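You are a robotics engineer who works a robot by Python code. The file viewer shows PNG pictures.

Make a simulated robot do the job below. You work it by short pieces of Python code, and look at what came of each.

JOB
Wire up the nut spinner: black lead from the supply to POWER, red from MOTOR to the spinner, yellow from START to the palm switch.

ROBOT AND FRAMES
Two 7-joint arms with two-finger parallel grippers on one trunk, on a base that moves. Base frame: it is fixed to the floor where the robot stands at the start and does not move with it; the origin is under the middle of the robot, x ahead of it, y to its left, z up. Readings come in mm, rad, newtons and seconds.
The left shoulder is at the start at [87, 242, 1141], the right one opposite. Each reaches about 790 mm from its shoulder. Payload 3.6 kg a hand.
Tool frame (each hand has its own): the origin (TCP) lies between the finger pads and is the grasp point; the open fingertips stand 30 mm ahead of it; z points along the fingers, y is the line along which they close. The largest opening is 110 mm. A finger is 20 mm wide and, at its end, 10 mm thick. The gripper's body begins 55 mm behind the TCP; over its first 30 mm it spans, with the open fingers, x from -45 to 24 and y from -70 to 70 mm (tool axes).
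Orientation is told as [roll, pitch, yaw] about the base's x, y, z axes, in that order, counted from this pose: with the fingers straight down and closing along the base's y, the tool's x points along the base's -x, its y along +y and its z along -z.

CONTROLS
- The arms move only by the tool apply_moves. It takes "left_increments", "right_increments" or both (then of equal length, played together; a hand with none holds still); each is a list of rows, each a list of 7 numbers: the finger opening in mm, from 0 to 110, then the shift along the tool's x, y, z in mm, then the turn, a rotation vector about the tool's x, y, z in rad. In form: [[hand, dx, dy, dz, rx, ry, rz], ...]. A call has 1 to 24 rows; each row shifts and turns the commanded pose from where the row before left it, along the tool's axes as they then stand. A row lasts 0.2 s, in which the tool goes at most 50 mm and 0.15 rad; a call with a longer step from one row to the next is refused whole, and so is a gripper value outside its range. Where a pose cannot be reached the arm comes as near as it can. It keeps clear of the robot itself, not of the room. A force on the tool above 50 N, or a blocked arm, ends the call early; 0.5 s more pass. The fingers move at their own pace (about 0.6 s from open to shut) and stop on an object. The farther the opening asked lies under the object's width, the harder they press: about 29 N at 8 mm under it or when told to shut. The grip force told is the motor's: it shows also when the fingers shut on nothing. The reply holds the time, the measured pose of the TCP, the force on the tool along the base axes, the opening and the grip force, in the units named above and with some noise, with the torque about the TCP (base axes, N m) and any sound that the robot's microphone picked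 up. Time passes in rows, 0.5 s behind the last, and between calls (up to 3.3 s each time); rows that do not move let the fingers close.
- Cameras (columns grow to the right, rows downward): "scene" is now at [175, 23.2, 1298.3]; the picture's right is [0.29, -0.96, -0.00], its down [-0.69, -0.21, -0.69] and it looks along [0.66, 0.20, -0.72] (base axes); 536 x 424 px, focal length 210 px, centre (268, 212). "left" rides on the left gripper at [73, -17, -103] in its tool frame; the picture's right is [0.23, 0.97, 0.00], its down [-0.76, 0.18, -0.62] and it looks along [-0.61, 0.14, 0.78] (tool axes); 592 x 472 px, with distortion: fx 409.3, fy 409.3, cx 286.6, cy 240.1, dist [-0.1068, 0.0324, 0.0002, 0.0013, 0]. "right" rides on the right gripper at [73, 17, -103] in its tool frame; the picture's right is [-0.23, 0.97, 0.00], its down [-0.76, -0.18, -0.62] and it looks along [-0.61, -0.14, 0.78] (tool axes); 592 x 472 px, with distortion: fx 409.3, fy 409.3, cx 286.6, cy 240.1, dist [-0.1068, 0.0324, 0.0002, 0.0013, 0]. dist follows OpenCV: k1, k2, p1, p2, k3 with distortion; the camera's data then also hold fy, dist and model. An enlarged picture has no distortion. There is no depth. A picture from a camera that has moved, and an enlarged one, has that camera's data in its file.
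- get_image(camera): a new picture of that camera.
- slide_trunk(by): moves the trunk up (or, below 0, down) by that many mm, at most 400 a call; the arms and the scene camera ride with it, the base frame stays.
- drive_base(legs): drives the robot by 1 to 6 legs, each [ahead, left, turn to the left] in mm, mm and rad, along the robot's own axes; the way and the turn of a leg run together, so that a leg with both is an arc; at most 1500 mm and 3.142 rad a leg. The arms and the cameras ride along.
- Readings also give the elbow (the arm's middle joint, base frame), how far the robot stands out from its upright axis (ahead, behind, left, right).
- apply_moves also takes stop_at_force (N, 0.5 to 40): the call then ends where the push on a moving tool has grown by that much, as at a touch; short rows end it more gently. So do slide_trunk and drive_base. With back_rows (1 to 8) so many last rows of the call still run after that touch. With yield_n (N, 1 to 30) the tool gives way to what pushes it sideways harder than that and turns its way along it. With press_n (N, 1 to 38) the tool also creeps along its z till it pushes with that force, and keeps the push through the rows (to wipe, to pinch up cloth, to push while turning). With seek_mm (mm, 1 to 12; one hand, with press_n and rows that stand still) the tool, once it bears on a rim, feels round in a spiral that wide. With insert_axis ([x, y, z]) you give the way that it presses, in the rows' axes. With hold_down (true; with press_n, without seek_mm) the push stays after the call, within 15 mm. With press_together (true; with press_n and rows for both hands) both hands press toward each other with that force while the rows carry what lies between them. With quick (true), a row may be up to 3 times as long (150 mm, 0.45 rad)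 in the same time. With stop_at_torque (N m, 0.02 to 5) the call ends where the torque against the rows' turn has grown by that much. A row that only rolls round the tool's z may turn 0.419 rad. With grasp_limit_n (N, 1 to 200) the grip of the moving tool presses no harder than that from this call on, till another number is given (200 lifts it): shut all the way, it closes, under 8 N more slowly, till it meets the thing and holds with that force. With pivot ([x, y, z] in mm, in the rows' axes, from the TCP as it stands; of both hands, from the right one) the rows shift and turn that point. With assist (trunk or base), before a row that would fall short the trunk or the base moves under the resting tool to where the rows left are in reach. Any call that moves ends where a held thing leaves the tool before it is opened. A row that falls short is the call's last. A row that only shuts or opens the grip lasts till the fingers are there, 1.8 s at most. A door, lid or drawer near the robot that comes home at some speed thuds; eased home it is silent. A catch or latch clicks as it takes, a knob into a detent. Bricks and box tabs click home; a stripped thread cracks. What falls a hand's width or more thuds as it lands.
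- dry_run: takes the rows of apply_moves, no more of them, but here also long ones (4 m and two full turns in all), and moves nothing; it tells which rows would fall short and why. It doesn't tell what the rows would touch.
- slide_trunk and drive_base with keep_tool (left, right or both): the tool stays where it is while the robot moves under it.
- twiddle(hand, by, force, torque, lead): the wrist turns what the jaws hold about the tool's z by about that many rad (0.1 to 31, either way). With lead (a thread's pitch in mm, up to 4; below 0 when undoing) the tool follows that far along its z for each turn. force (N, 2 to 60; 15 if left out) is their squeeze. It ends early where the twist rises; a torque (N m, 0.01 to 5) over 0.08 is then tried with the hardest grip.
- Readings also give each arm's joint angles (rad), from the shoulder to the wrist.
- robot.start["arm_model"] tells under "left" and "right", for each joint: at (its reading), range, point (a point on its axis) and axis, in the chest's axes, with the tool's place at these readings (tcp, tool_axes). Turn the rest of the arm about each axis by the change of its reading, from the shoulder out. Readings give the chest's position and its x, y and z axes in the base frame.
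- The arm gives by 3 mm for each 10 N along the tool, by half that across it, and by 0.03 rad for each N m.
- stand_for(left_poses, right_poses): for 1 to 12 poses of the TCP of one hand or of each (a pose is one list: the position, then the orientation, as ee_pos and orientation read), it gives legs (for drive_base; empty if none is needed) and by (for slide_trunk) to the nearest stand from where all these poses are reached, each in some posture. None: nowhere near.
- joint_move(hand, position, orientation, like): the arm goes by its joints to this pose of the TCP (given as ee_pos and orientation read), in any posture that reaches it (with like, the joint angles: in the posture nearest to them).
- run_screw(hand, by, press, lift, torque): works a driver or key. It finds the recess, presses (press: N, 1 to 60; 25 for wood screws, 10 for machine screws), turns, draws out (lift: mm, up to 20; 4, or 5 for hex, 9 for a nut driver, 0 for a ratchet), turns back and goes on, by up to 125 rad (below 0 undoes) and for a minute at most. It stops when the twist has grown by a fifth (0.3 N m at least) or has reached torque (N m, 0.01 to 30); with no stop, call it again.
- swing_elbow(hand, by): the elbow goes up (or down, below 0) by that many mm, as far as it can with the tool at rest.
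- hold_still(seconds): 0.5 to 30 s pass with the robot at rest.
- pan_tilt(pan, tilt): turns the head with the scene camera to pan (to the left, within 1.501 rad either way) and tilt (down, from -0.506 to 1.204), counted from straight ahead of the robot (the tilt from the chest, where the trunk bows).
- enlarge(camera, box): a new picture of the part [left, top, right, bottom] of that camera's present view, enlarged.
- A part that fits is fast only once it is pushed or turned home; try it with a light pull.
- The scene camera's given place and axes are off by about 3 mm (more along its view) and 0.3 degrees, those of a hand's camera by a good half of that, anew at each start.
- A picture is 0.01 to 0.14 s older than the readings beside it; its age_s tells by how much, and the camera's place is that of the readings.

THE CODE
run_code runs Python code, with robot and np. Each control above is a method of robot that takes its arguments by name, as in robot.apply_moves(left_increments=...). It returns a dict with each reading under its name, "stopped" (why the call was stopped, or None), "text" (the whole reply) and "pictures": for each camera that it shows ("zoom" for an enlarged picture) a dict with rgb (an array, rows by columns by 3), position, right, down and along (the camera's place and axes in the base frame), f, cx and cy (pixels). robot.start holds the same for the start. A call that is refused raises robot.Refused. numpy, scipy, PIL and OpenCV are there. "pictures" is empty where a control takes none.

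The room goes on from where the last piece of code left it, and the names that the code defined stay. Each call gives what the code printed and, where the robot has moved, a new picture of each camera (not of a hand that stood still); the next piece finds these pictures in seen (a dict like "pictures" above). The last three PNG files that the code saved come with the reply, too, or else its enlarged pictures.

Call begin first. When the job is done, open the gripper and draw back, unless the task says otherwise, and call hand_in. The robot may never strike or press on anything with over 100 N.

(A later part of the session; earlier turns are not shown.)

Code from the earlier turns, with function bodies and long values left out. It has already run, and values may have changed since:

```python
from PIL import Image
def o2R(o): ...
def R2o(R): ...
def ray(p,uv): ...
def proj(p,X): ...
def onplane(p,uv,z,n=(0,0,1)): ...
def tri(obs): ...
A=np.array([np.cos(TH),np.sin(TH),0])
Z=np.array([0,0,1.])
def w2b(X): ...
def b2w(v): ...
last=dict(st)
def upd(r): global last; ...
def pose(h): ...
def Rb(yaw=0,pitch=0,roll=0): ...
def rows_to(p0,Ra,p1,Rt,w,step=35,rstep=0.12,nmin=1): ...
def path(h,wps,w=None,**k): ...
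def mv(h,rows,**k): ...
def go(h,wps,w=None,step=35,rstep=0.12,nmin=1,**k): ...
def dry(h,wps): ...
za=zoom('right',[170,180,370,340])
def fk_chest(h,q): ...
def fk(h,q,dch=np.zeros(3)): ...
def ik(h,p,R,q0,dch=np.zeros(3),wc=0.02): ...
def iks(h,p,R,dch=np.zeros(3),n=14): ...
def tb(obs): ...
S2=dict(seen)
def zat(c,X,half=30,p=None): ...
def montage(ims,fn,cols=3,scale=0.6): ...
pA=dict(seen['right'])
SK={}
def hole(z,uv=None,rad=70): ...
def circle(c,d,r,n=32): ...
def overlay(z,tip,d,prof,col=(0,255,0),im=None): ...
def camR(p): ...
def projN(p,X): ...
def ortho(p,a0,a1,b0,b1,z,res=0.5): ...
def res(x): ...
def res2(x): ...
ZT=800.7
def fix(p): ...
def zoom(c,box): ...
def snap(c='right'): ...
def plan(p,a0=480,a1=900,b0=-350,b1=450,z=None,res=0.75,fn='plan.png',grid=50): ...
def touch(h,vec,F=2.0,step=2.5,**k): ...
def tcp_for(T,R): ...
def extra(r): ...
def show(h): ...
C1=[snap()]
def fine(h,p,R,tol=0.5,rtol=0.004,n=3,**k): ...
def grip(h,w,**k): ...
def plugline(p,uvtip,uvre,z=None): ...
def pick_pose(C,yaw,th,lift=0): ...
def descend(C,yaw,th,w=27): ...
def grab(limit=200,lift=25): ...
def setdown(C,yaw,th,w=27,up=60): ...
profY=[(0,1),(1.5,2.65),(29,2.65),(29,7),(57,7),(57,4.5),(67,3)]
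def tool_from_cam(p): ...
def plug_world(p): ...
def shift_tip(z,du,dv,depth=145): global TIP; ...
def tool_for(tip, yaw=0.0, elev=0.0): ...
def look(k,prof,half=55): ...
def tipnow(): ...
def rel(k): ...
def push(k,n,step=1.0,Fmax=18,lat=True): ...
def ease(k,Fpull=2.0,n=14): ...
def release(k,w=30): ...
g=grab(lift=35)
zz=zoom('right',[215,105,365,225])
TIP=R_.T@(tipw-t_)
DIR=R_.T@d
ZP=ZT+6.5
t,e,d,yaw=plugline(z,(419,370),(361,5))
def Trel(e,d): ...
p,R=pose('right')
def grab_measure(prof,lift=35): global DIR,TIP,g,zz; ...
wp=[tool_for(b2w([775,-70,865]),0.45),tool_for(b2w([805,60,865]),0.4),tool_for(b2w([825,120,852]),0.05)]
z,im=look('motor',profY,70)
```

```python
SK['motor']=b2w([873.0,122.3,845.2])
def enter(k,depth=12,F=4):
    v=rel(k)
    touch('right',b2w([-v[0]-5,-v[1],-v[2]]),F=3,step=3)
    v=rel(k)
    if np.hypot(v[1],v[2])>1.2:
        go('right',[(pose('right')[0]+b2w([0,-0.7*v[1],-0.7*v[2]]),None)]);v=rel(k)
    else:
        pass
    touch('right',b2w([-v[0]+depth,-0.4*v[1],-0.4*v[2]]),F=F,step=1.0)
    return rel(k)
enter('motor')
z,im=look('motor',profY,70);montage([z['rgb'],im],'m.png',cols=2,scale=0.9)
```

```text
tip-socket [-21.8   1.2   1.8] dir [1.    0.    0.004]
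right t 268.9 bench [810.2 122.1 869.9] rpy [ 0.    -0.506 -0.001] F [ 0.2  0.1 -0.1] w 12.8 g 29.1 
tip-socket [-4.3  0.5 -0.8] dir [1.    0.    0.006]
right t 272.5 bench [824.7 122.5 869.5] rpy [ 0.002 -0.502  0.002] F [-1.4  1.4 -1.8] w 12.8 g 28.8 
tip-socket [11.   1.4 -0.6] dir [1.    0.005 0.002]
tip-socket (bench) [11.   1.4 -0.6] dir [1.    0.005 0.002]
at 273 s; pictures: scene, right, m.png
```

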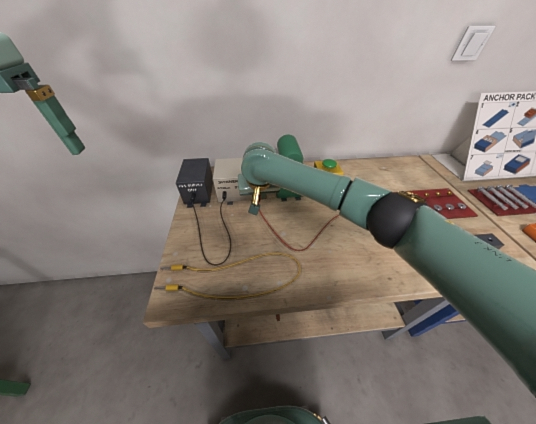

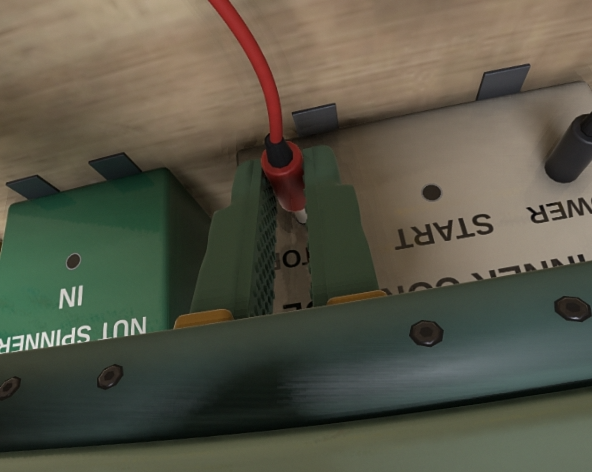

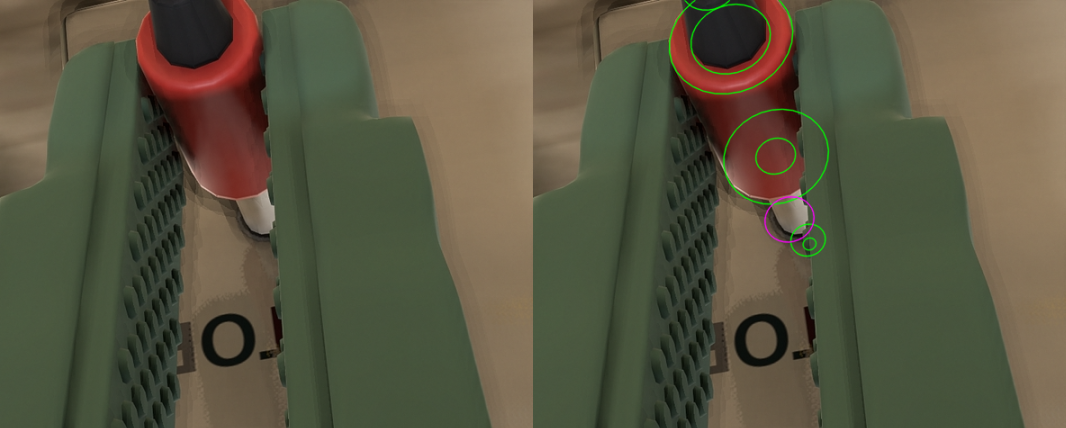

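```python
touch('right',b2w([16,0,0]),F=5,step=1.0);rel('motor')
push('motor',16,1.0,16)
```

```text
> stopped in row 12 (right hand): the force on the tool changed by as much as was asked; the commanded pose now lies on the row's line, as far along as the tool got
right t 276.2 bench [834.4 121.3 869.9] rpy [ 0.    -0.507  0.001] F [-1.9  0.1  0.5] w 12.8 g 28.5 STOP
tip-socket [18.5 -0.6 -0.2] dir [ 1.    -0.001  0.006]
0 tip [18.5 -0.6 -0.1] F [-5.5 -0.5  0.9] Tq [0.011 0.11  0.01 ] w 12.8
1 tip [18.1 -0.2 -0.9] F [-6.7 -0.7  1.5] Tq [-0.036  0.129  0.01 ] w 12.8
2 tip [20.1  0.3 -0.7] F [-9.   0.2  1.2] Tq [-0.026  0.127 -0.02 ] w 12.8
3 tip [20.4 -0.8  0.4] F [-10.1  -0.8  -1. ] Tq [-0.023  0.249 -0.01 ] w 12.8
4 tip [21.  -0.8  0.4] F [-11.7  -0.5   2. ] Tq [ 0.009  0.202 -0.04 ] w 12.8
5 tip [22.6 -0.6  0. ] F [-9.  -0.2  1.3] Tq [-0.011  0.155 -0.06 ] w 12.8
6 tip [22.9 -0.   0.2] F [-9.5 -1.5  0.9] Tq [-0.038  0.17  -0.08 ] w 12.8
7 tip [23.7  0.2 -0.4] F [-8.7 -1.8  0.3] Tq [-0.036  0.18  -0.06 ] w 12.8
8 tip [23.6  1.1 -0.5] F [-9.7 -1.4 -0.7] Tq [-0.017  0.227 -0.05 ] w 12.8
9 tip [26.7  1.4 -0.4] F [-8.6 -1.3 -0.8] Tq [ 0.01   0.263 -0.02 ] w 12.8
10 tip [26.9  0.4 -0.1] F [-9.2 -0.5  1. ] Tq [-0.022  0.147 -0.04 ] w 12.8
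11 tip [29.4  0.3 -1.5] F [-9.  -0.3  1.1] Tq [-0.02   0.157 -0.01 ] w 12.8
   > heard: snap
12 tip [30.  -0.2 -0.2] F [-9.1 -0.6  1.2] Tq [-0.007  0.175 -0.02 ] w 12.8
13 tip [31.1  0.  -1.4] F [-9.8 -2.6  0.8] Tq [-0.032  0.2   -0.09 ] w 12.8
14 tip [31.1 -0.  -1.5] F [-12.5  -1.2   0.3] Tq [-0.054  0.194 -0.06 ] w 12.8
15 tip [31.1 -0.  -0.3] F [-14.8  -1.6  -0.3] Tq [-0.027  0.28  -0.05 ] w 12.8
at 291 s; pictures: scene, right
```

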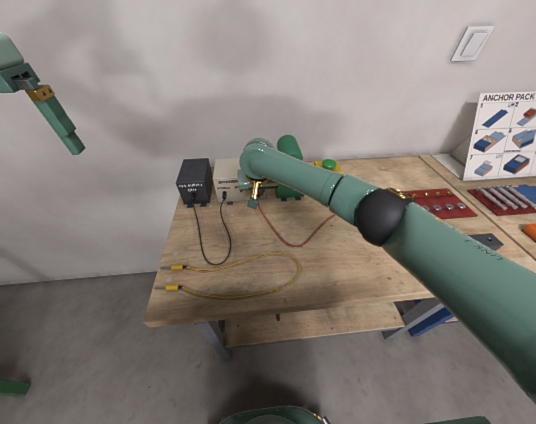

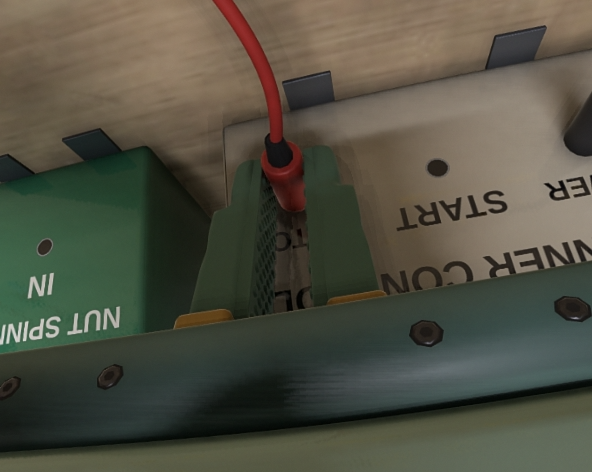

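```python
ease('motor')
release('motor')
go('right',[(b2w([750,110,930]),Rb(0,-0.5)),(b2w([720,-130,940]),Rb(0.3,-0.1))],w=110)
zs=zoom('scene',[150,125,450,340]);plan(zs);
```

```text
0 tip [30.5  0.9 -0.4] F [-6.1 -0.3  0.5] Tq [ 0.013  0.12  -0.05 ] w 12.8
0 tip [30.4 -0.7  0. ] F [1.9 0.1 2. ] Tq [-0.023 -0.016 -0.02 ] w 12.8
0 tip [30.4 -0.7  0. ] F [ 2.2 -0.6  1.3] Tq [ 0.002 -0.092 -0.04 ] w 12.8
0 tip [29.8  0.2 -1.1] F [0.4 1.4 0.9] Tq [ 0.04  -0.059  0.07 ] w 12.8
1 tip [31.   0.4 -1. ] F [-6.7  0.9  2.1] Tq [0.043 0.063 0.01 ] w 12.8
2 tip [30.4 -0.3  0.3] F [-10.4   0.1  -0.1] Tq [-0.027  0.229 -0.02 ] w 12.8
0 tip [30.8  0.3 -1.2] F [-4.1  0.7  0.1] Tq [-0.016  0.125 -0.06 ] w 12.8
right t 298.9 bench [843.7 123.5 869. ] rpy [-0.    -0.501  0.001] F [ 0.   0.6 -0.4] w 29.6 g 0.1 
right t 300.2 bench [824.2 119.9 899.8] rpy [-0.    -0.502  0.001] F [-0.2 -0.5  0.1] w 29.6 g 0.1 
right t 302.8 bench [ 721.  -127.1  941.7] rpy [ 0.006 -0.105  0.296] F [-0.4 -0.2 -0.5] w 109.8 g 0.0
at 303 s; pictures: scene, right, plan.png
```

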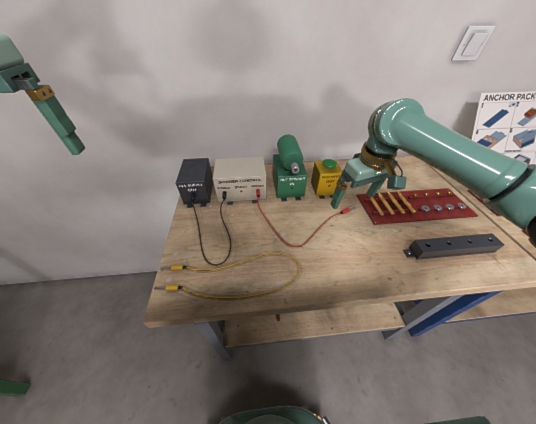

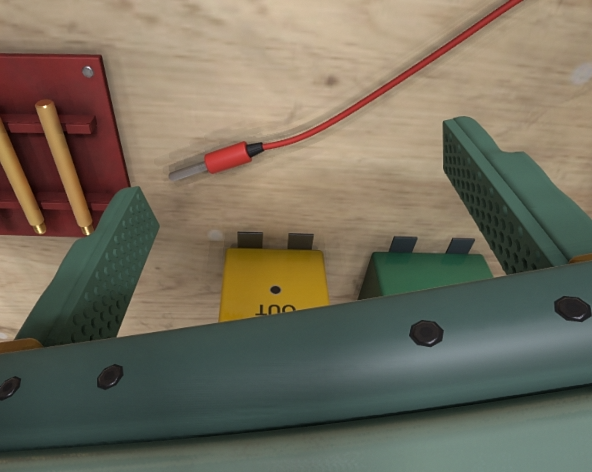

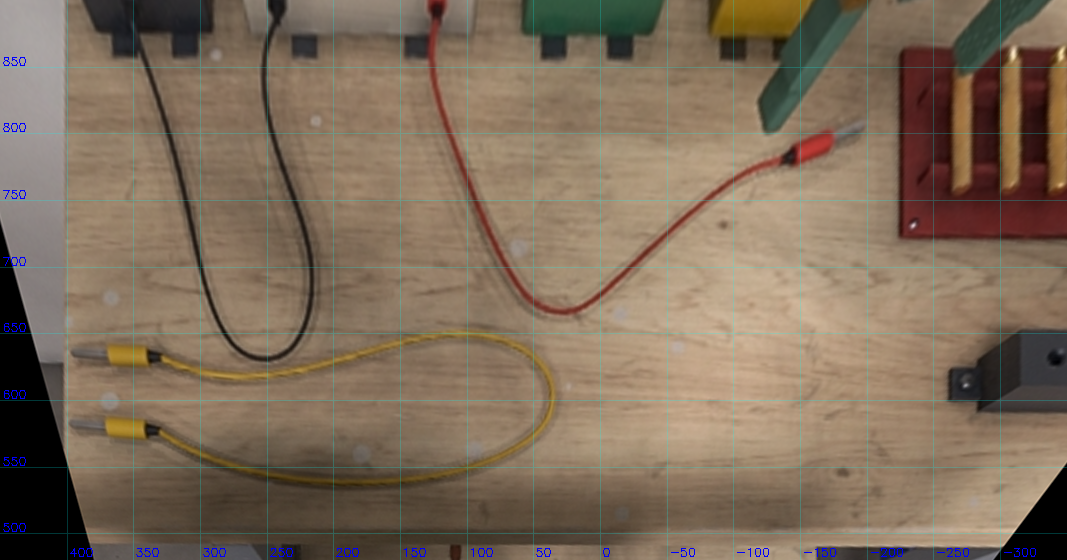

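```python
z=zat('right',b2w([790,-165,ZP]),55);Image.fromarray(z['rgb']).save('z.png')
p=snap()
t,e,d,yaw=plugline(p,(168.5,178),(262.5,147))
q,R=pick_pose(e+22*d,yaw,0.75,0)
dry('right',[(b2w([730,-130,930]),Rb(-0.6,-0.4)),(q+[0,0,50],R),(q,R)])
print(ik('right',q,R,np.array(last['right_joint angles'])))
X,er=tri([(fix(pA),(396,283)),(fix(S2['right']),(385,166)),(fix(za),(379,284)),(C1[0],(129,319))]);print('nose',w2b(X),er)
```

```text
tip [ 800.7 -197.7  807.2] rear [ 774.3 -135.3  807.2] len 67.7 yaw -1.171
every row is in reach
(array([ 0.898,  0.164, -0.514,  1.256,  0.476, -2.218,  2.208]), np.float64(0.00034098712240043756), np.float64(0.5657972239217832))
nose [850.738   8.735 933.144] [[0.8, 1.0], [1.4, 1.7], [3.2, 3.7], [-4.3, -4.4]]
at 303 s; pictures: scene, z.png
```

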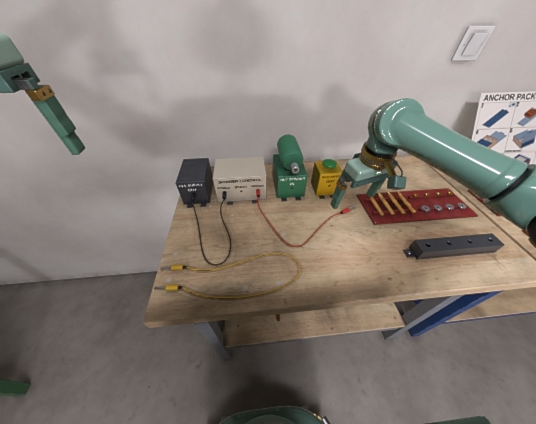

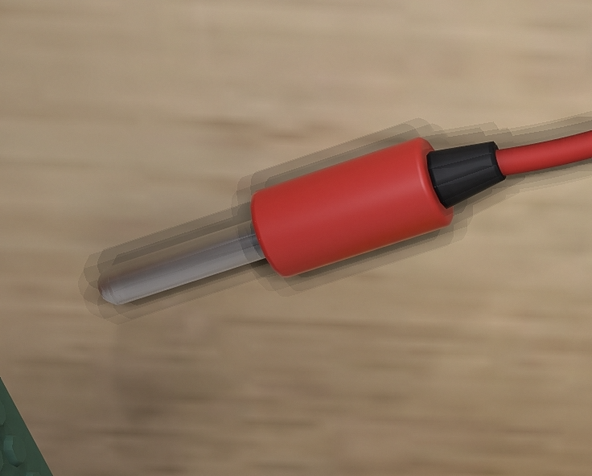

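```python
t,e,d,yaw=plugline(z,(102,291),(502,161))
THS=0.72
q,R=pick_pose(e+24*d,yaw,THS,0)
go('right',[(b2w([730,-130,935]),Rb(-0.6,-0.4)),(q+b2w([-25,0,70]),R)],w=26,step=20,rstep=0.1)
print(last['right_joint angles'],w2b(last['right_elbow']))
zs=zat('scene',q,70);Image.fromarray(zs['rgb']).save('zs.png')
```

```text
tip [ 800.5 -197.1  807.2] rear [ 774.  -134.6  807.2] len 67.9 yaw -1.169
right t 306.6 bench [ 748.8 -140.6  896.1] rpy [ 0.    -0.727 -1.172] F [ 0.6  0.7 -0.6] w 26.0 g 0.1 
[1.511, 0.586, -1.52, 1.52, 1.588, -2.325, 2.906] [ 506.217 -235.22  1071.7  ]
at 307 s; pictures: scene, right, zs.png
```

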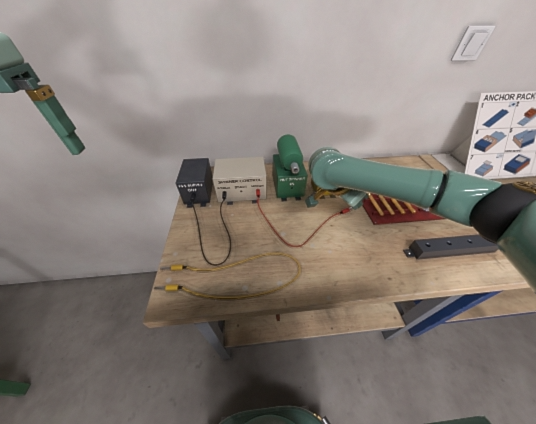

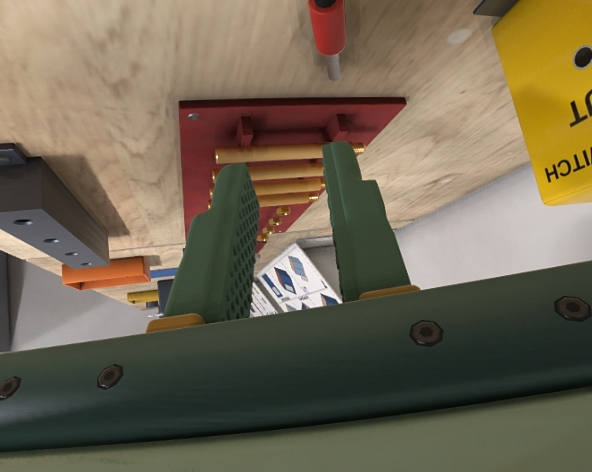

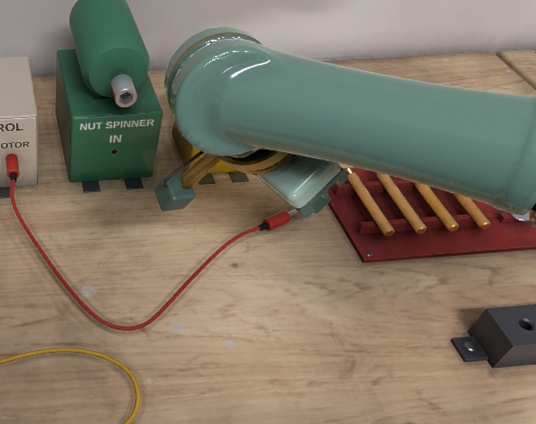

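```python
r=upd(robot.swing_elbow(hand='right',by=-60));extra(r);print(last['right_joint angles'],w2b(last['right_elbow']))
dry('right',[(q+[0,0,30],R),(q,R)])
descend(e+24*d,yaw,THS,w=26)
print(last['right_joint angles'],w2b(last['right_elbow']))
v=Trel(e,d)
z=zat('right',e+30*d,65)
Image.fromarray(overlay(z,e+67*d,d,profY)).save('z.png')
```

```text
[1.264, 0.536, -1.14, 1.524, 1.489, -2.585, 2.892] [ 492.555 -225.841 1017.5  ]
every row is in reach
right t 308.6 bench [ 775.4 -135.6  860.6] rpy [-0.004 -0.719 -1.165] F [ 0.2 -0.5 -0.1] w 26.0 g 0.0 
right t 309.3 bench [ 776.  -139.7  845.5] rpy [-0.004 -0.719 -1.165] F [ 0.1 -0.5 -0.2] w 26.0 g 0.0 
right t 309.7 bench [ 775.8 -137.9  847.1] rpy [-0.004 -0.719 -1.165] F [-0.  -0.2 -0.1] w 26.0 g 0.0 
[1.239, 0.45, -1.18, 1.297, 1.211, -2.262, 2.646] [ 497.86  -198.551 1002.3  ]
T rel plug [26.1 -0.5 24. ]
at 310 s; pictures: scene, right, z.png
```

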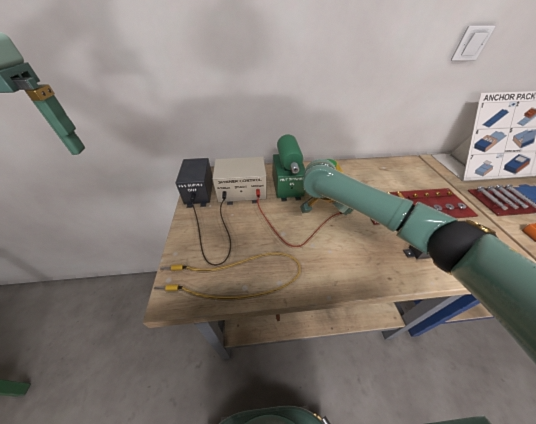

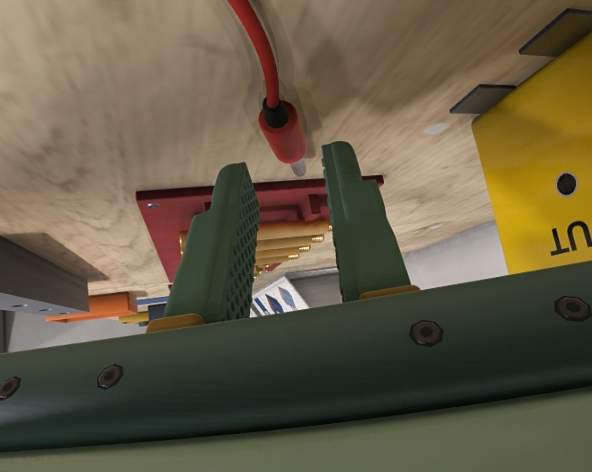

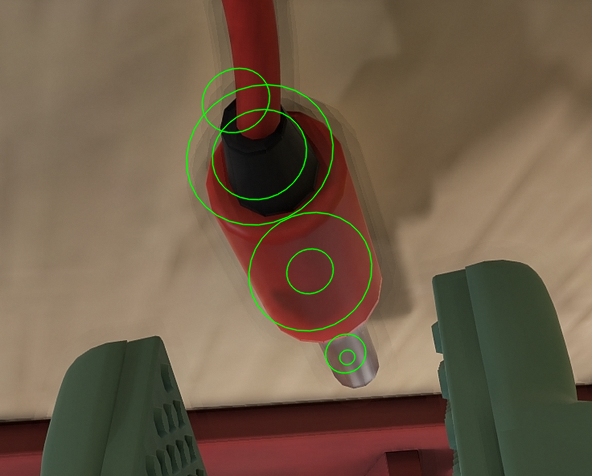

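```python
p,R=pose('right');go('right',[(p+1.6*np.cross(Z,d)-1.0*d,None)])
grab_measure(profY)
```

```text
right t 310.2 bench [ 773.8 -137.6  846.9] rpy [-0.003 -0.719 -1.165] F [ 0.2 -0.4 -0.7] w 26.0 g 0.1 
   > stopped in row 15 (right hand): the force on the tool changed by as much as was asked; the commanded pose now lies on the row's line, as far along as the tool got
right t 313.7 bench [ 775.5 -135.8  830. ] rpy [-0.003 -0.719 -1.165] F [ 0.4  0.2 -0.2] w 26.0 g 0.0 STOP
right t 313.9 bench [ 775.7 -135.9  830. ] rpy [-0.003 -0.719 -1.165] F [-0.3 -0.6  0.2] w 26.0 g 0.1 
right t 314.9 bench [ 776.3 -135.7  829.3] rpy [ 0.004 -0.724 -1.171] F [-0.3 -0.6  0.7] w 12.7 g 28.6 
right t 316.3 bench [ 776.1 -136.4  865.6] rpy [ 0.005 -0.723 -1.172] F [0.2 0.1 0.2] w 12.7 g 29.3 
[-33.09   -0.804  59.369] [-0.749 -0.001  0.662]
at 316 s; pictures: scene, right, m.png, z.png
```

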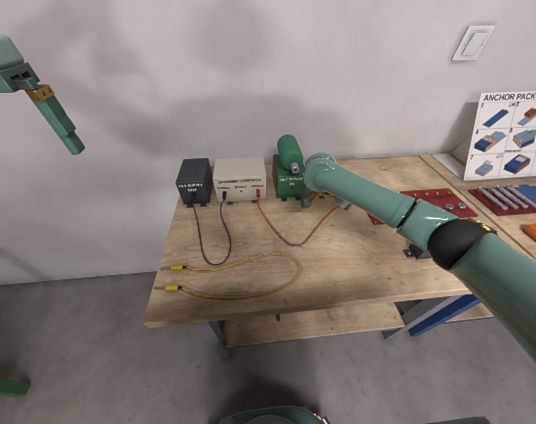

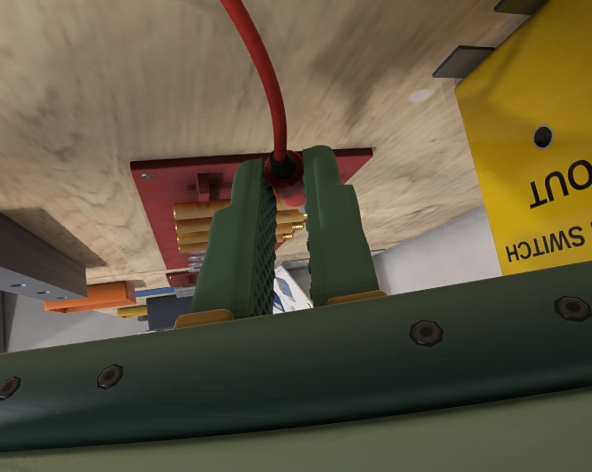

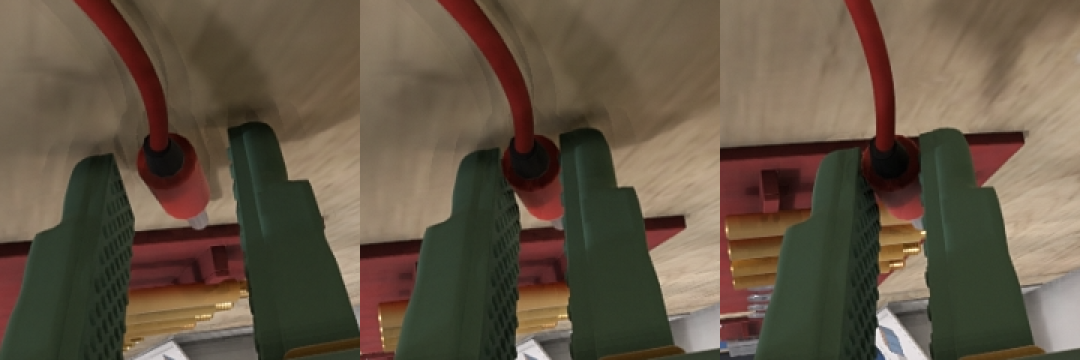

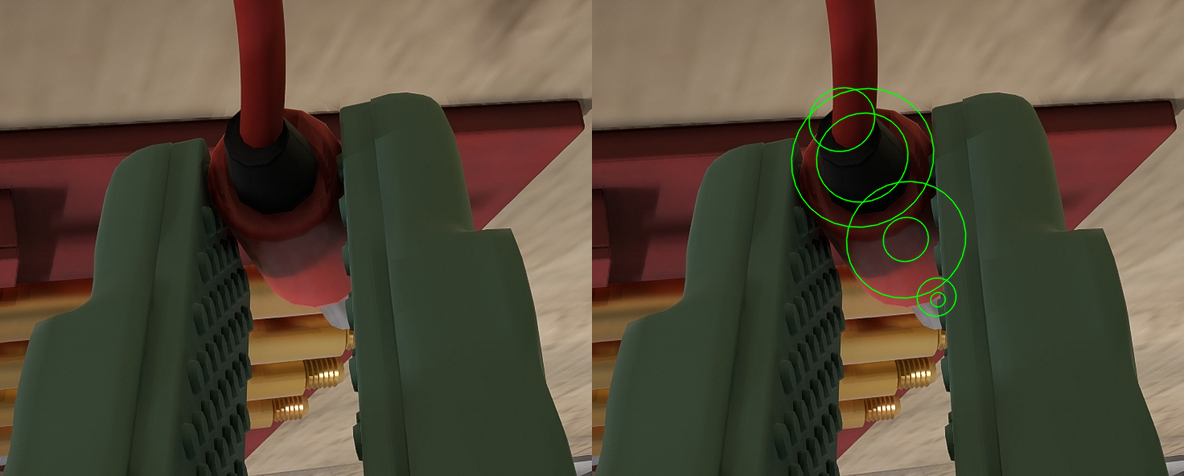

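```python
shift_tip(zz,3,11)
SK['spin']=b2w([873.0,7.8,845.2])
wp=[tool_for(b2w([775,-150,858]),-0.9),tool_for(b2w([795,-50,858]),-0.35),tool_for(b2w([820,8,850]),0.0)]
dry('right',wp+[tool_for(SK['spin']+30*A)])
go('right',wp,step=14,rstep=0.08)
go('right',[tool_for(SK['spin']-22*A)],step=8)
print(last['right_joint angles'],w2b(last['right_elbow']))
z,im=look('spin',profY,70);montage([z['rgb'],im],'m.png',cols=2,scale=0.9)
zs=zat('scene',SK['spin']-30*A+40*Z,45);Image.fromarray(zs['rgb']).save('zs.png')
```

```text
TIP [-34.024   0.648  58.662]
every row is in reach
right t 320.1 bench [758.2   7.3 872.1] rpy [-0.003 -0.725 -0.002] F [-0.1  0.4  0.2] w 12.8 g 29.4 
right t 321.3 bench [785.7   5.9 864. ] rpy [-0.002 -0.722  0.004] F [-0.1  0.3  0.2] w 12.8 g 30.0 
[1.257, 0.548, -1.295, 1.651, 0.934, -1.48, 1.555] [ 486.279 -229.307 1010.1  ]
tip-socket (bench) [-23.8   0.1  -3.3] dir [ 1.     0.004 -0.001]
at 322 s; pictures: scene, right, m.png, zs.png
```

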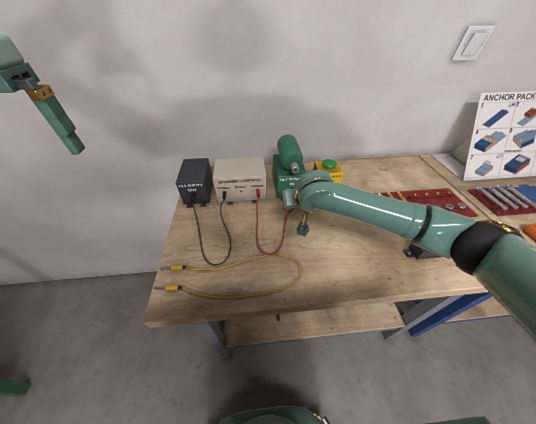

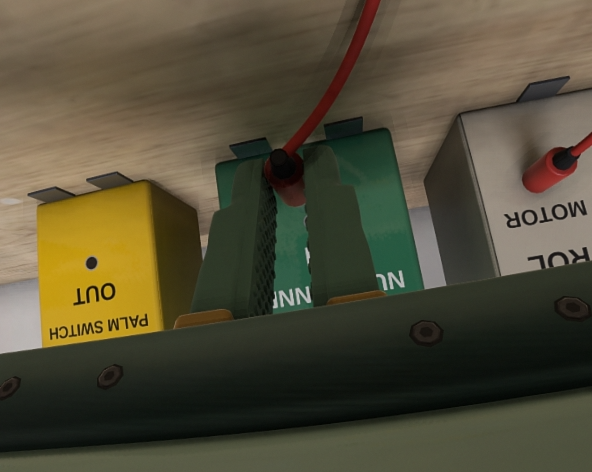

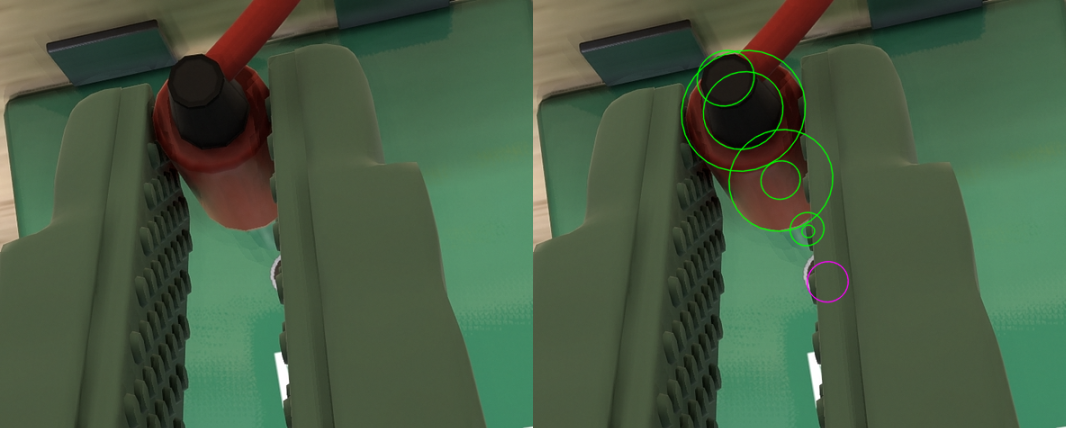

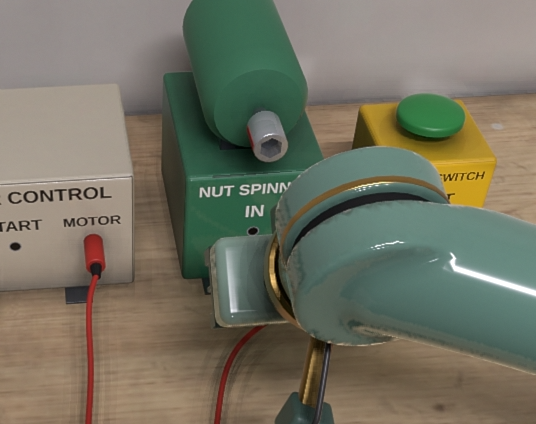

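```python
SK['spin']=b2w([873.0,7.6,844.6])
enter('spin')
z,im=look('spin',profY,70);montage([z['rgb'],im],'m.png',cols=2,scale=0.9)
zs=zat('scene',SK['spin']-30*A+40*Z,45);Image.fromarray(zs['rgb']).save('zs.png')
```

```text
tip-socket [-23.8   0.3  -2.7] dir [ 1.     0.004 -0.001]
right t 323.4 bench [803.    7.3 866.1] rpy [-0.002 -0.722  0.004] F [ 0.1  0.2 -0.3] w 12.7 g 28.8 
tip-socket [-4.4  0.9  1. ] dir [ 1.     0.002 -0.   ]
right t 323.7 bench [804.4   7.5 866.4] rpy [-0.001 -0.722  0.004] F [ 0.5  0.2 -0.7] w 12.7 g 29.5 
tip-socket [-4.4 -0.1  0.1] dir [ 1.     0.005 -0.001]
   > stopped in row 17 (right hand): the force on the tool changed by as much as was asked; the commanded pose now lies on the row's line, as far along as the tool got
right t 327.9 bench [816.4   7.2 867.4] rpy [ 0.    -0.725  0.007] F [-2.1  1.1  1.6] w 12.7 g 28.8 STOP
tip-socket [8.6 0.1 0.3] dir [1.    0.008 0.001]
tip-socket (bench) [8.6 0.1 0.3] dir [1.    0.008 0.001]
at 328 s; pictures: scene, right, m.png, zs.png
```

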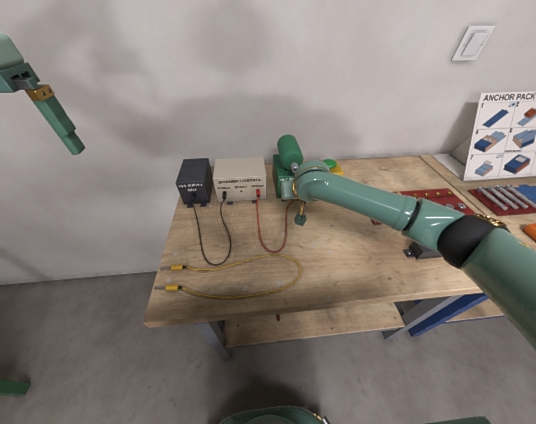

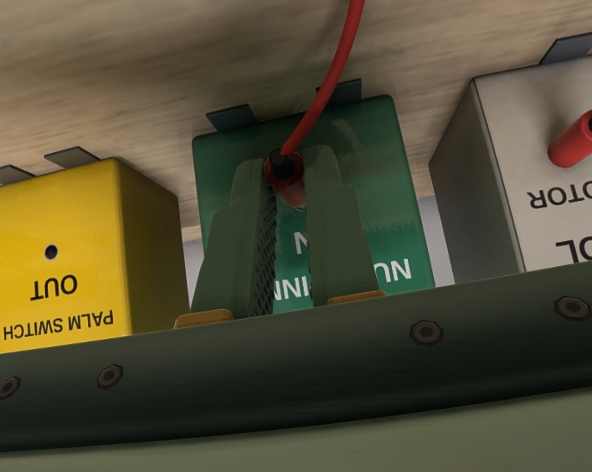

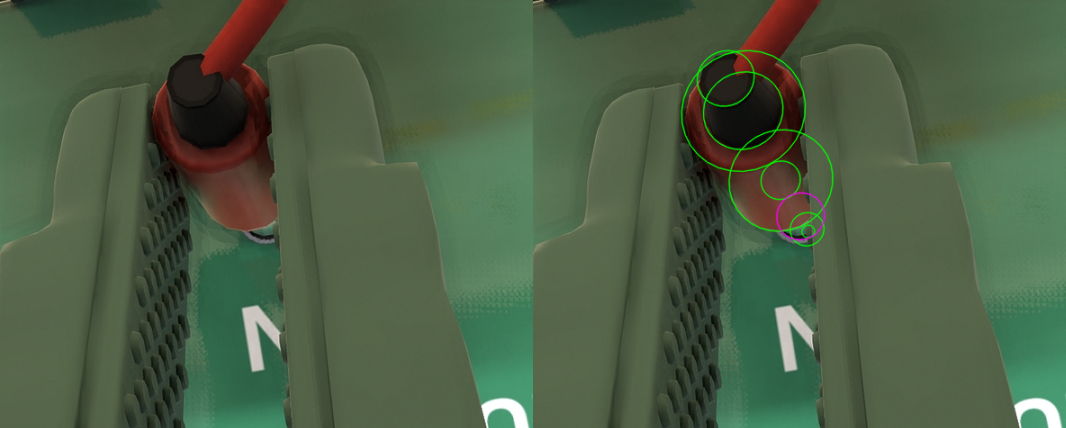

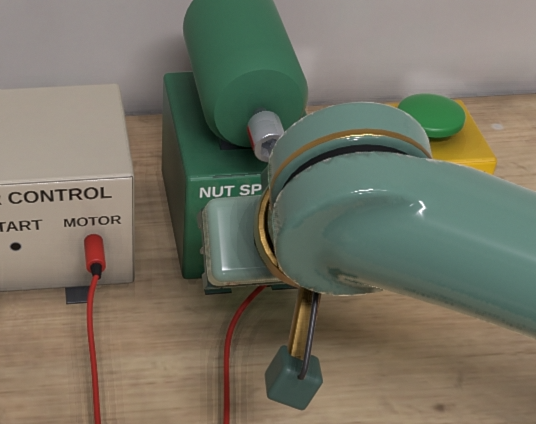

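```python
push('spin',26,1.2,15.5)
```

```text
0 tip [8.6 0.  0.2] F [-2.6  2.8  0.6] Tq [0.051 0.    0.14 ] w 12.7
1 tip [10.8 -0.4  1.3] F [-1.3  1.8  0.1] Tq [0.056 0.081 0.11 ] w 12.7
2 tip [11.8  0.4  0.8] F [-3.1  2.  -0.7] Tq [0.037 0.034 0.18 ] w 12.7
3 tip [13.8 -1.3  0.9] F [-3.1  2.9 -0.5] Tq [0.078 0.087 0.22 ] w 12.7
4 tip [14.5 -0.4  1.5] F [-2.1  2.3  0.9] Tq [0.061 0.049 0.15 ] w 12.7
5 tip [15.5  1.2  0.5] F [-5.   3.5  0.8] Tq [0.09  0.044 0.15 ] w 12.7
6 tip [15.8  1.1  0.5] F [-6.6  3.8  1.5] Tq [0.056 0.081 0.17 ] w 12.7
7 tip [16.5  0.3  0.1] F [-8.2  3.2  1.3] Tq [0.027 0.086 0.15 ] w 12.7
8 tip [16.2 -0.1  0.5] F [-9.8  2.8  0.6] Tq [0.033 0.116 0.15 ] w 12.7
9 tip [17.9 -0.3  0.8] F [-11.8   2.6   1.7] Tq [0.042 0.165 0.12 ] w 12.7
10 tip [19.  -0.2  0.2] F [-8.8  1.7  1. ] Tq [0.06  0.151 0.1  ] w 12.7
11 tip [21.3  0.   1.9] F [-9.7  2.2  1.1] Tq [0.076 0.128 0.1  ] w 12.7
12 tip [22.6 -0.5 -0.3] F [-9.5  3.3  1.3] Tq [0.105 0.122 0.14 ] w 12.7
13 tip [22.9  0.2  0.8] F [-9.4  2.   1.7] Tq [0.061 0.049 0.14 ] w 12.7
14 tip [24.4 -0.   1.2] F [-9.3  2.1 -0.3] Tq [0.068 0.191 0.12 ] w 12.7
   > heard: snap
15 tip [25.8  0.1  0.4] F [-8.9  3.1  1.1] Tq [0.074 0.118 0.11 ] w 12.7
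16 tip [26.2  0.3  0.2] F [-9.7  2.6  0.1] Tq [0.074 0.169 0.06 ] w 12.7
17 tip [26.3  0.3  0.2] F [-11.3   1.8   0.1] Tq [0.038 0.196 0.06 ] w 12.7
18 tip [28.1 -0.3  0.8] F [-15.1   1.7  -0.7] Tq [0.059 0.253 0.08 ] w 12.7
19 tip [26.8 -0.6 -0.4] F [-17.    0.6   0.1] Tq [0.041 0.318 0.02 ] w 12.7
at 346 s; pictures: scene, right
```

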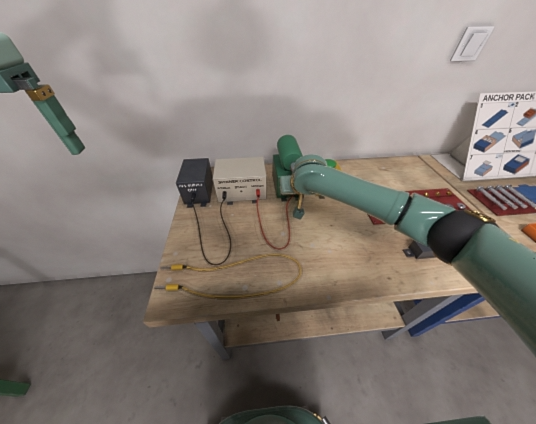

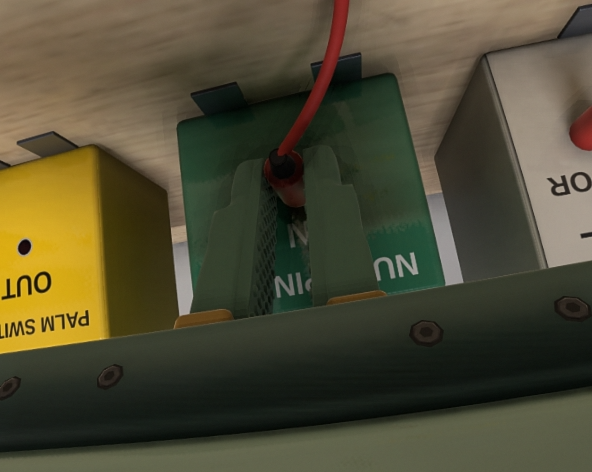

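```python
ease('spin')
release('spin',w=26)
go('right',[(b2w([760,20,925]),Rb(0,-0.6)),(b2w([770,65,960]),Rb(0,-0.15))],w=26,step=20)
grip('right',110)
z=zat('right',b2w([855,65,845]),110);Image.fromarray(z['rgb']).save('z.png')
zs=zoom('scene',[140,125,440,340]);plan(zs);
```

```text
0 tip [28.1 -0.3 -0.3] F [-11.9   1.9   0.5] Tq [0.019 0.149 0.05 ] w 12.7
0 tip [27.6  0.4  1.1] F [-1.3  4.4 -1.3] Tq [0.096 0.073 0.15 ] w 12.7
0 tip [27.2  0.4  1. ] F [2.2 3.6 0. ] Tq [ 0.098 -0.019  0.16 ] w 12.7
0 tip [27.9  0.5 -0.2] F [-2.9  4.  -0.5] Tq [0.068 0.089 0.16 ] w 12.7
1 tip [27.5  0.1  0.7] F [-4.1  2.5 -0.7] Tq [0.064 0.069 0.14 ] w 12.7
2 tip [27.4 -0.7  1.2] F [-9.1  2.7  0.1] Tq [0.056 0.132 0.09 ] w 12.7
0 tip [26.4  0.5 -0.1] F [-3.5  2.2  0.8] Tq [0.072 0.108 0.14 ] w 12.7
right t 354.1 bench [835.6   7.2 866.1] rpy [ 0.005 -0.72   0.001] F [-0.3  0.4  0.2] w 26.6 g 0.1 
right t 355.5 bench [815.6   4.9 895.1] rpy [ 0.005 -0.72   0.001] F [-0.   0.4 -0.2] w 26.6 g 0.0 
right t 357.5 bench [770.2  66.6 961. ] rpy [-0.003 -0.15   0.001] F [ 0.1  0.3 -0.6] w 26.6 g 0.1 
right t 358.6 bench [770.4  66.5 960.8] rpy [-0.003 -0.148  0.001] F [0.6 0.3 0. ] w 109.7 g 0.1
at 359 s; pictures: scene, right, z.png, plan.png
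```

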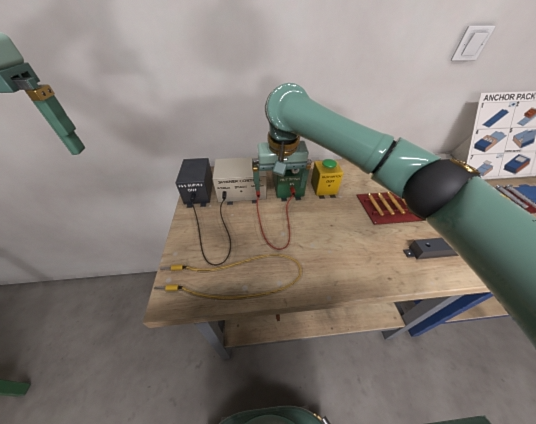

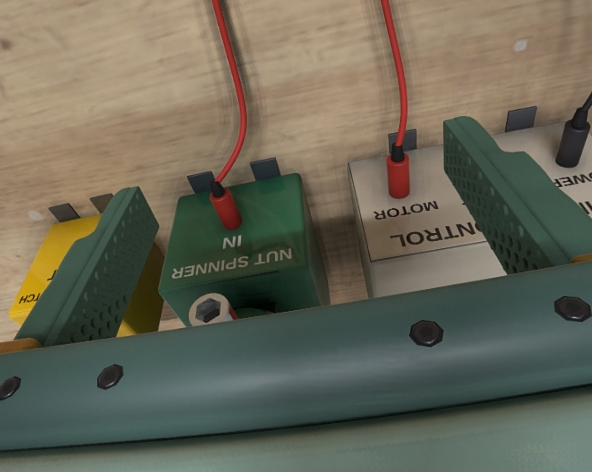

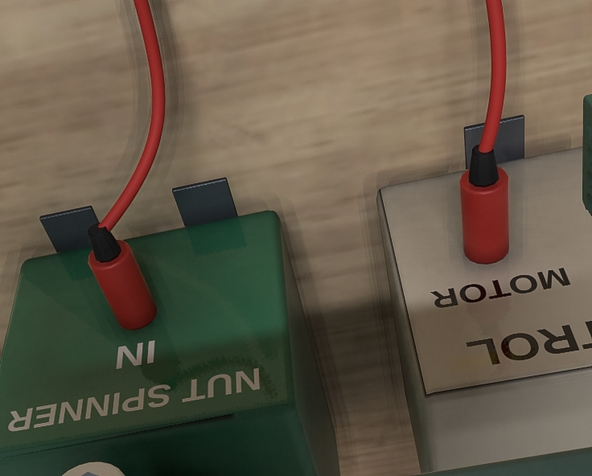

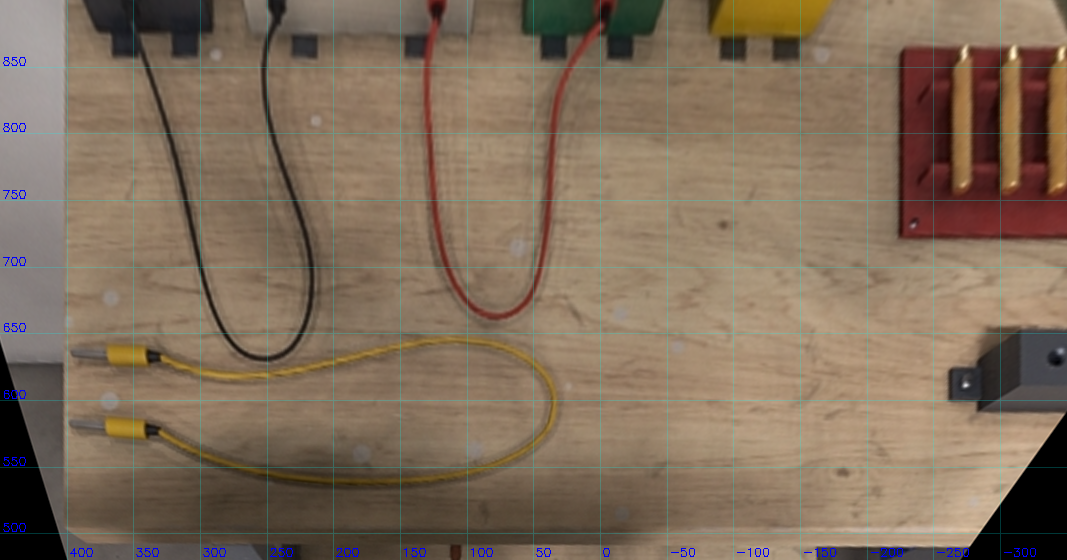

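```python
go('right',[(b2w([660,100,980]),Rb(0.6,-0.15))])
r=upd(robot.drive_base(legs=[[0,110,0]]));extra(r);print(r['robot x, y, heading']);show('right')
r=upd(robot.swing_elbow(hand='right',by=50));extra(r)
wp=[(b2w([615,350,905]),Rb(1.52,0.0))]
dry('right',wp+[pick_pose(b2w([630,350,0]),1.52,0.5)])
go('right',wp);upd(robot.hold_still(seconds=0.5));print(last['right_joint angles'])
z=zat('right',b2w([603,360,ZP]),95);Image.fromarray(z['rgb']).save('z.png')
```

```text
right t 360.0 bench [660.4  99.3 980.6] rpy [-0.001 -0.156  0.597] F [ 0.  -0.3 -1. ] w 109.7 g 0.0 
[100.9, 292.4, 0.19]
right t 361.6 bench [661.1 210.8 979.8] rpy [ 0.001 -0.151  0.595] F [-0.3  0.1  0.4] w 109.7 g 0.1 
every row is in reach
right t 364.6 bench [614.4 350.2 903.5] rpy [-0.001  0.003  1.52 ] F [-0.5  0.5 -0.1] w 109.7 g 0.1 
[1.574, -0.059, -1.487, 1.391, 2.025, -1.995, 0.571]
at 365 s; pictures: scene, right, left, z.png
```

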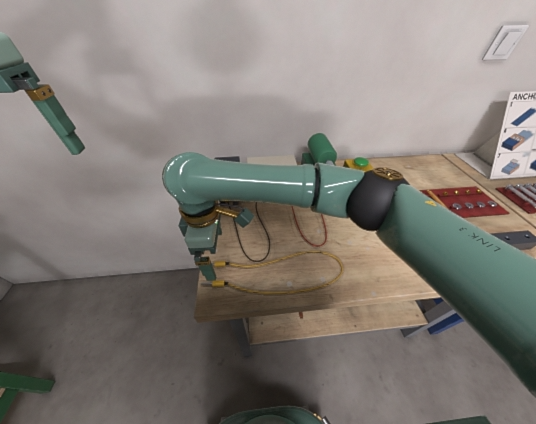

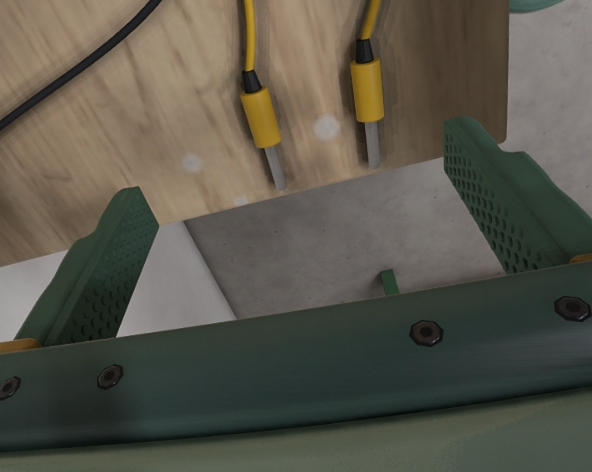

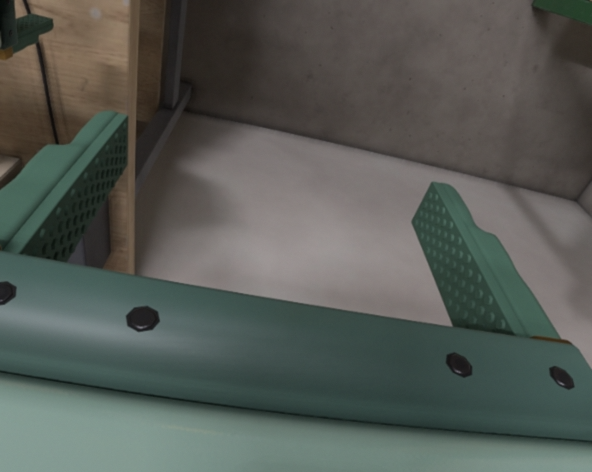

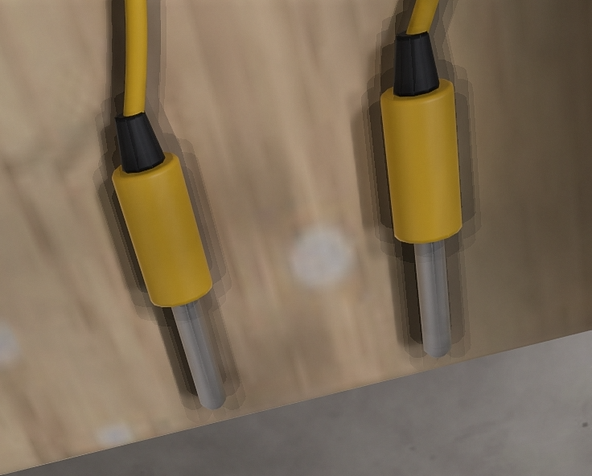

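```python
t2,e2,d2,yaw2=plugline(z,(436,353),(412,36))
t,e,d,yaw=plugline(z,(214,405),(131,117))
descend(e+23*d,yaw,0.55,w=26)
v=Trel(e,d)
z=zat('right',e+30*d,65)
Image.fromarray(overlay(z,e+67*d,d,profY)).save('z.png')
```

```text
tip [578.2 393.3 807.2] rear [572.6 327.1 807.2] len 66.4 yaw 1.487
tip [630.  392.5 807.2] rear [627.  326.2 807.2] len 66.3 yaw 1.525
right t 366.5 bench [628.1 332.9 864. ] rpy [ 0.003 -0.552  1.529] F [-0.1  1.1  0. ] w 25.9 g 0.1 
right t 367.1 bench [627.2 332.2 849.9] rpy [ 0.004 -0.552  1.518] F [ 0.9 -0.1 -0.6] w 25.9 g 0.2 
right t 367.7 bench [625.1 334.8 846.9] rpy [-0.005 -0.549  1.526] F [-0.4 -0.2  1. ] w 25.9 g 0.1 
T rel plug [22.8  1.  19.8]
at 368 s; pictures: scene, right, z.png
```

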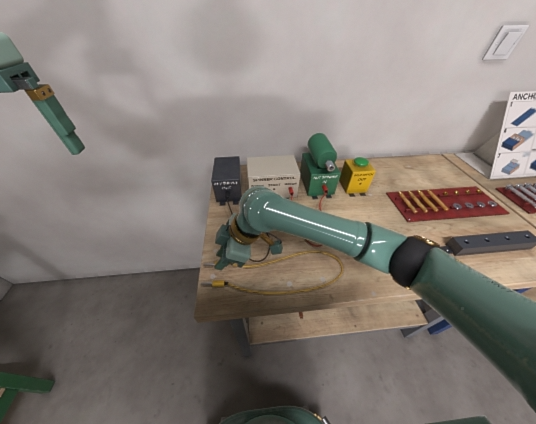

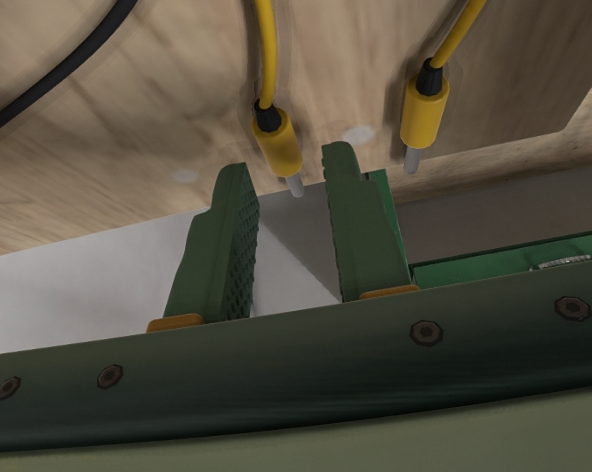

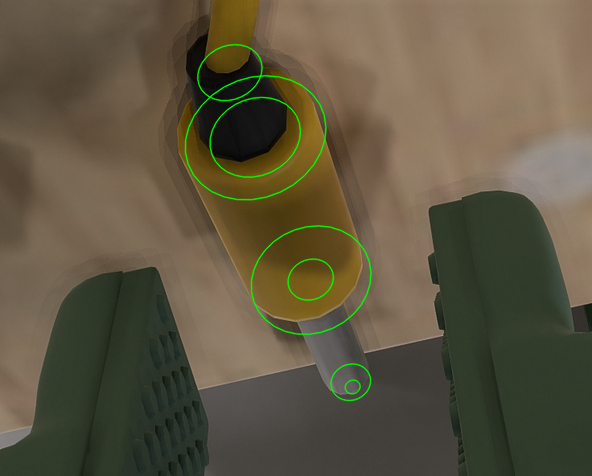

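```python
p,R=pose('right');go('right',[(p-1.5*np.cross(Z,d)-0.5*d,None)])
grab_measure(profY)
```

```text
right t 368.2 bench [628.8 332.4 848.6] rpy [-0.005 -0.549  1.526] F [-0.9 -0.  -0.2] w 25.9 g 0.0 
   > stopped in row 13 (right hand): the force on the tool changed by as much as was asked; the commanded pose now lies on the row's line, as far along as the tool got
right t 371.2 bench [628.6 335.2 830.6] rpy [-0.004 -0.553  1.522] F [-0.4  0.5  1.7] w 26.2 g 0.2 STOP
right t 371.5 bench [628.6 335.2 830.6] rpy [-0.004 -0.553  1.522] F [-0.3  0.1  0.8] w 26.2 g 0.4 
right t 372.5 bench [629.3 334.5 830.5] rpy [-0.003 -0.549  1.533] F [-0.3 -0.8  1.5] w 12.6 g 28.9 
right t 373.8 bench [627.8 334.6 865.3] rpy [-0.005 -0.551  1.533] F [-0.5  1.4 -0.5] w 12.6 g 29.1 
[-38.671   1.911  49.466] [-0.853 -0.006  0.522]
at 374 s; pictures: scene, right, m.png, z.png
```

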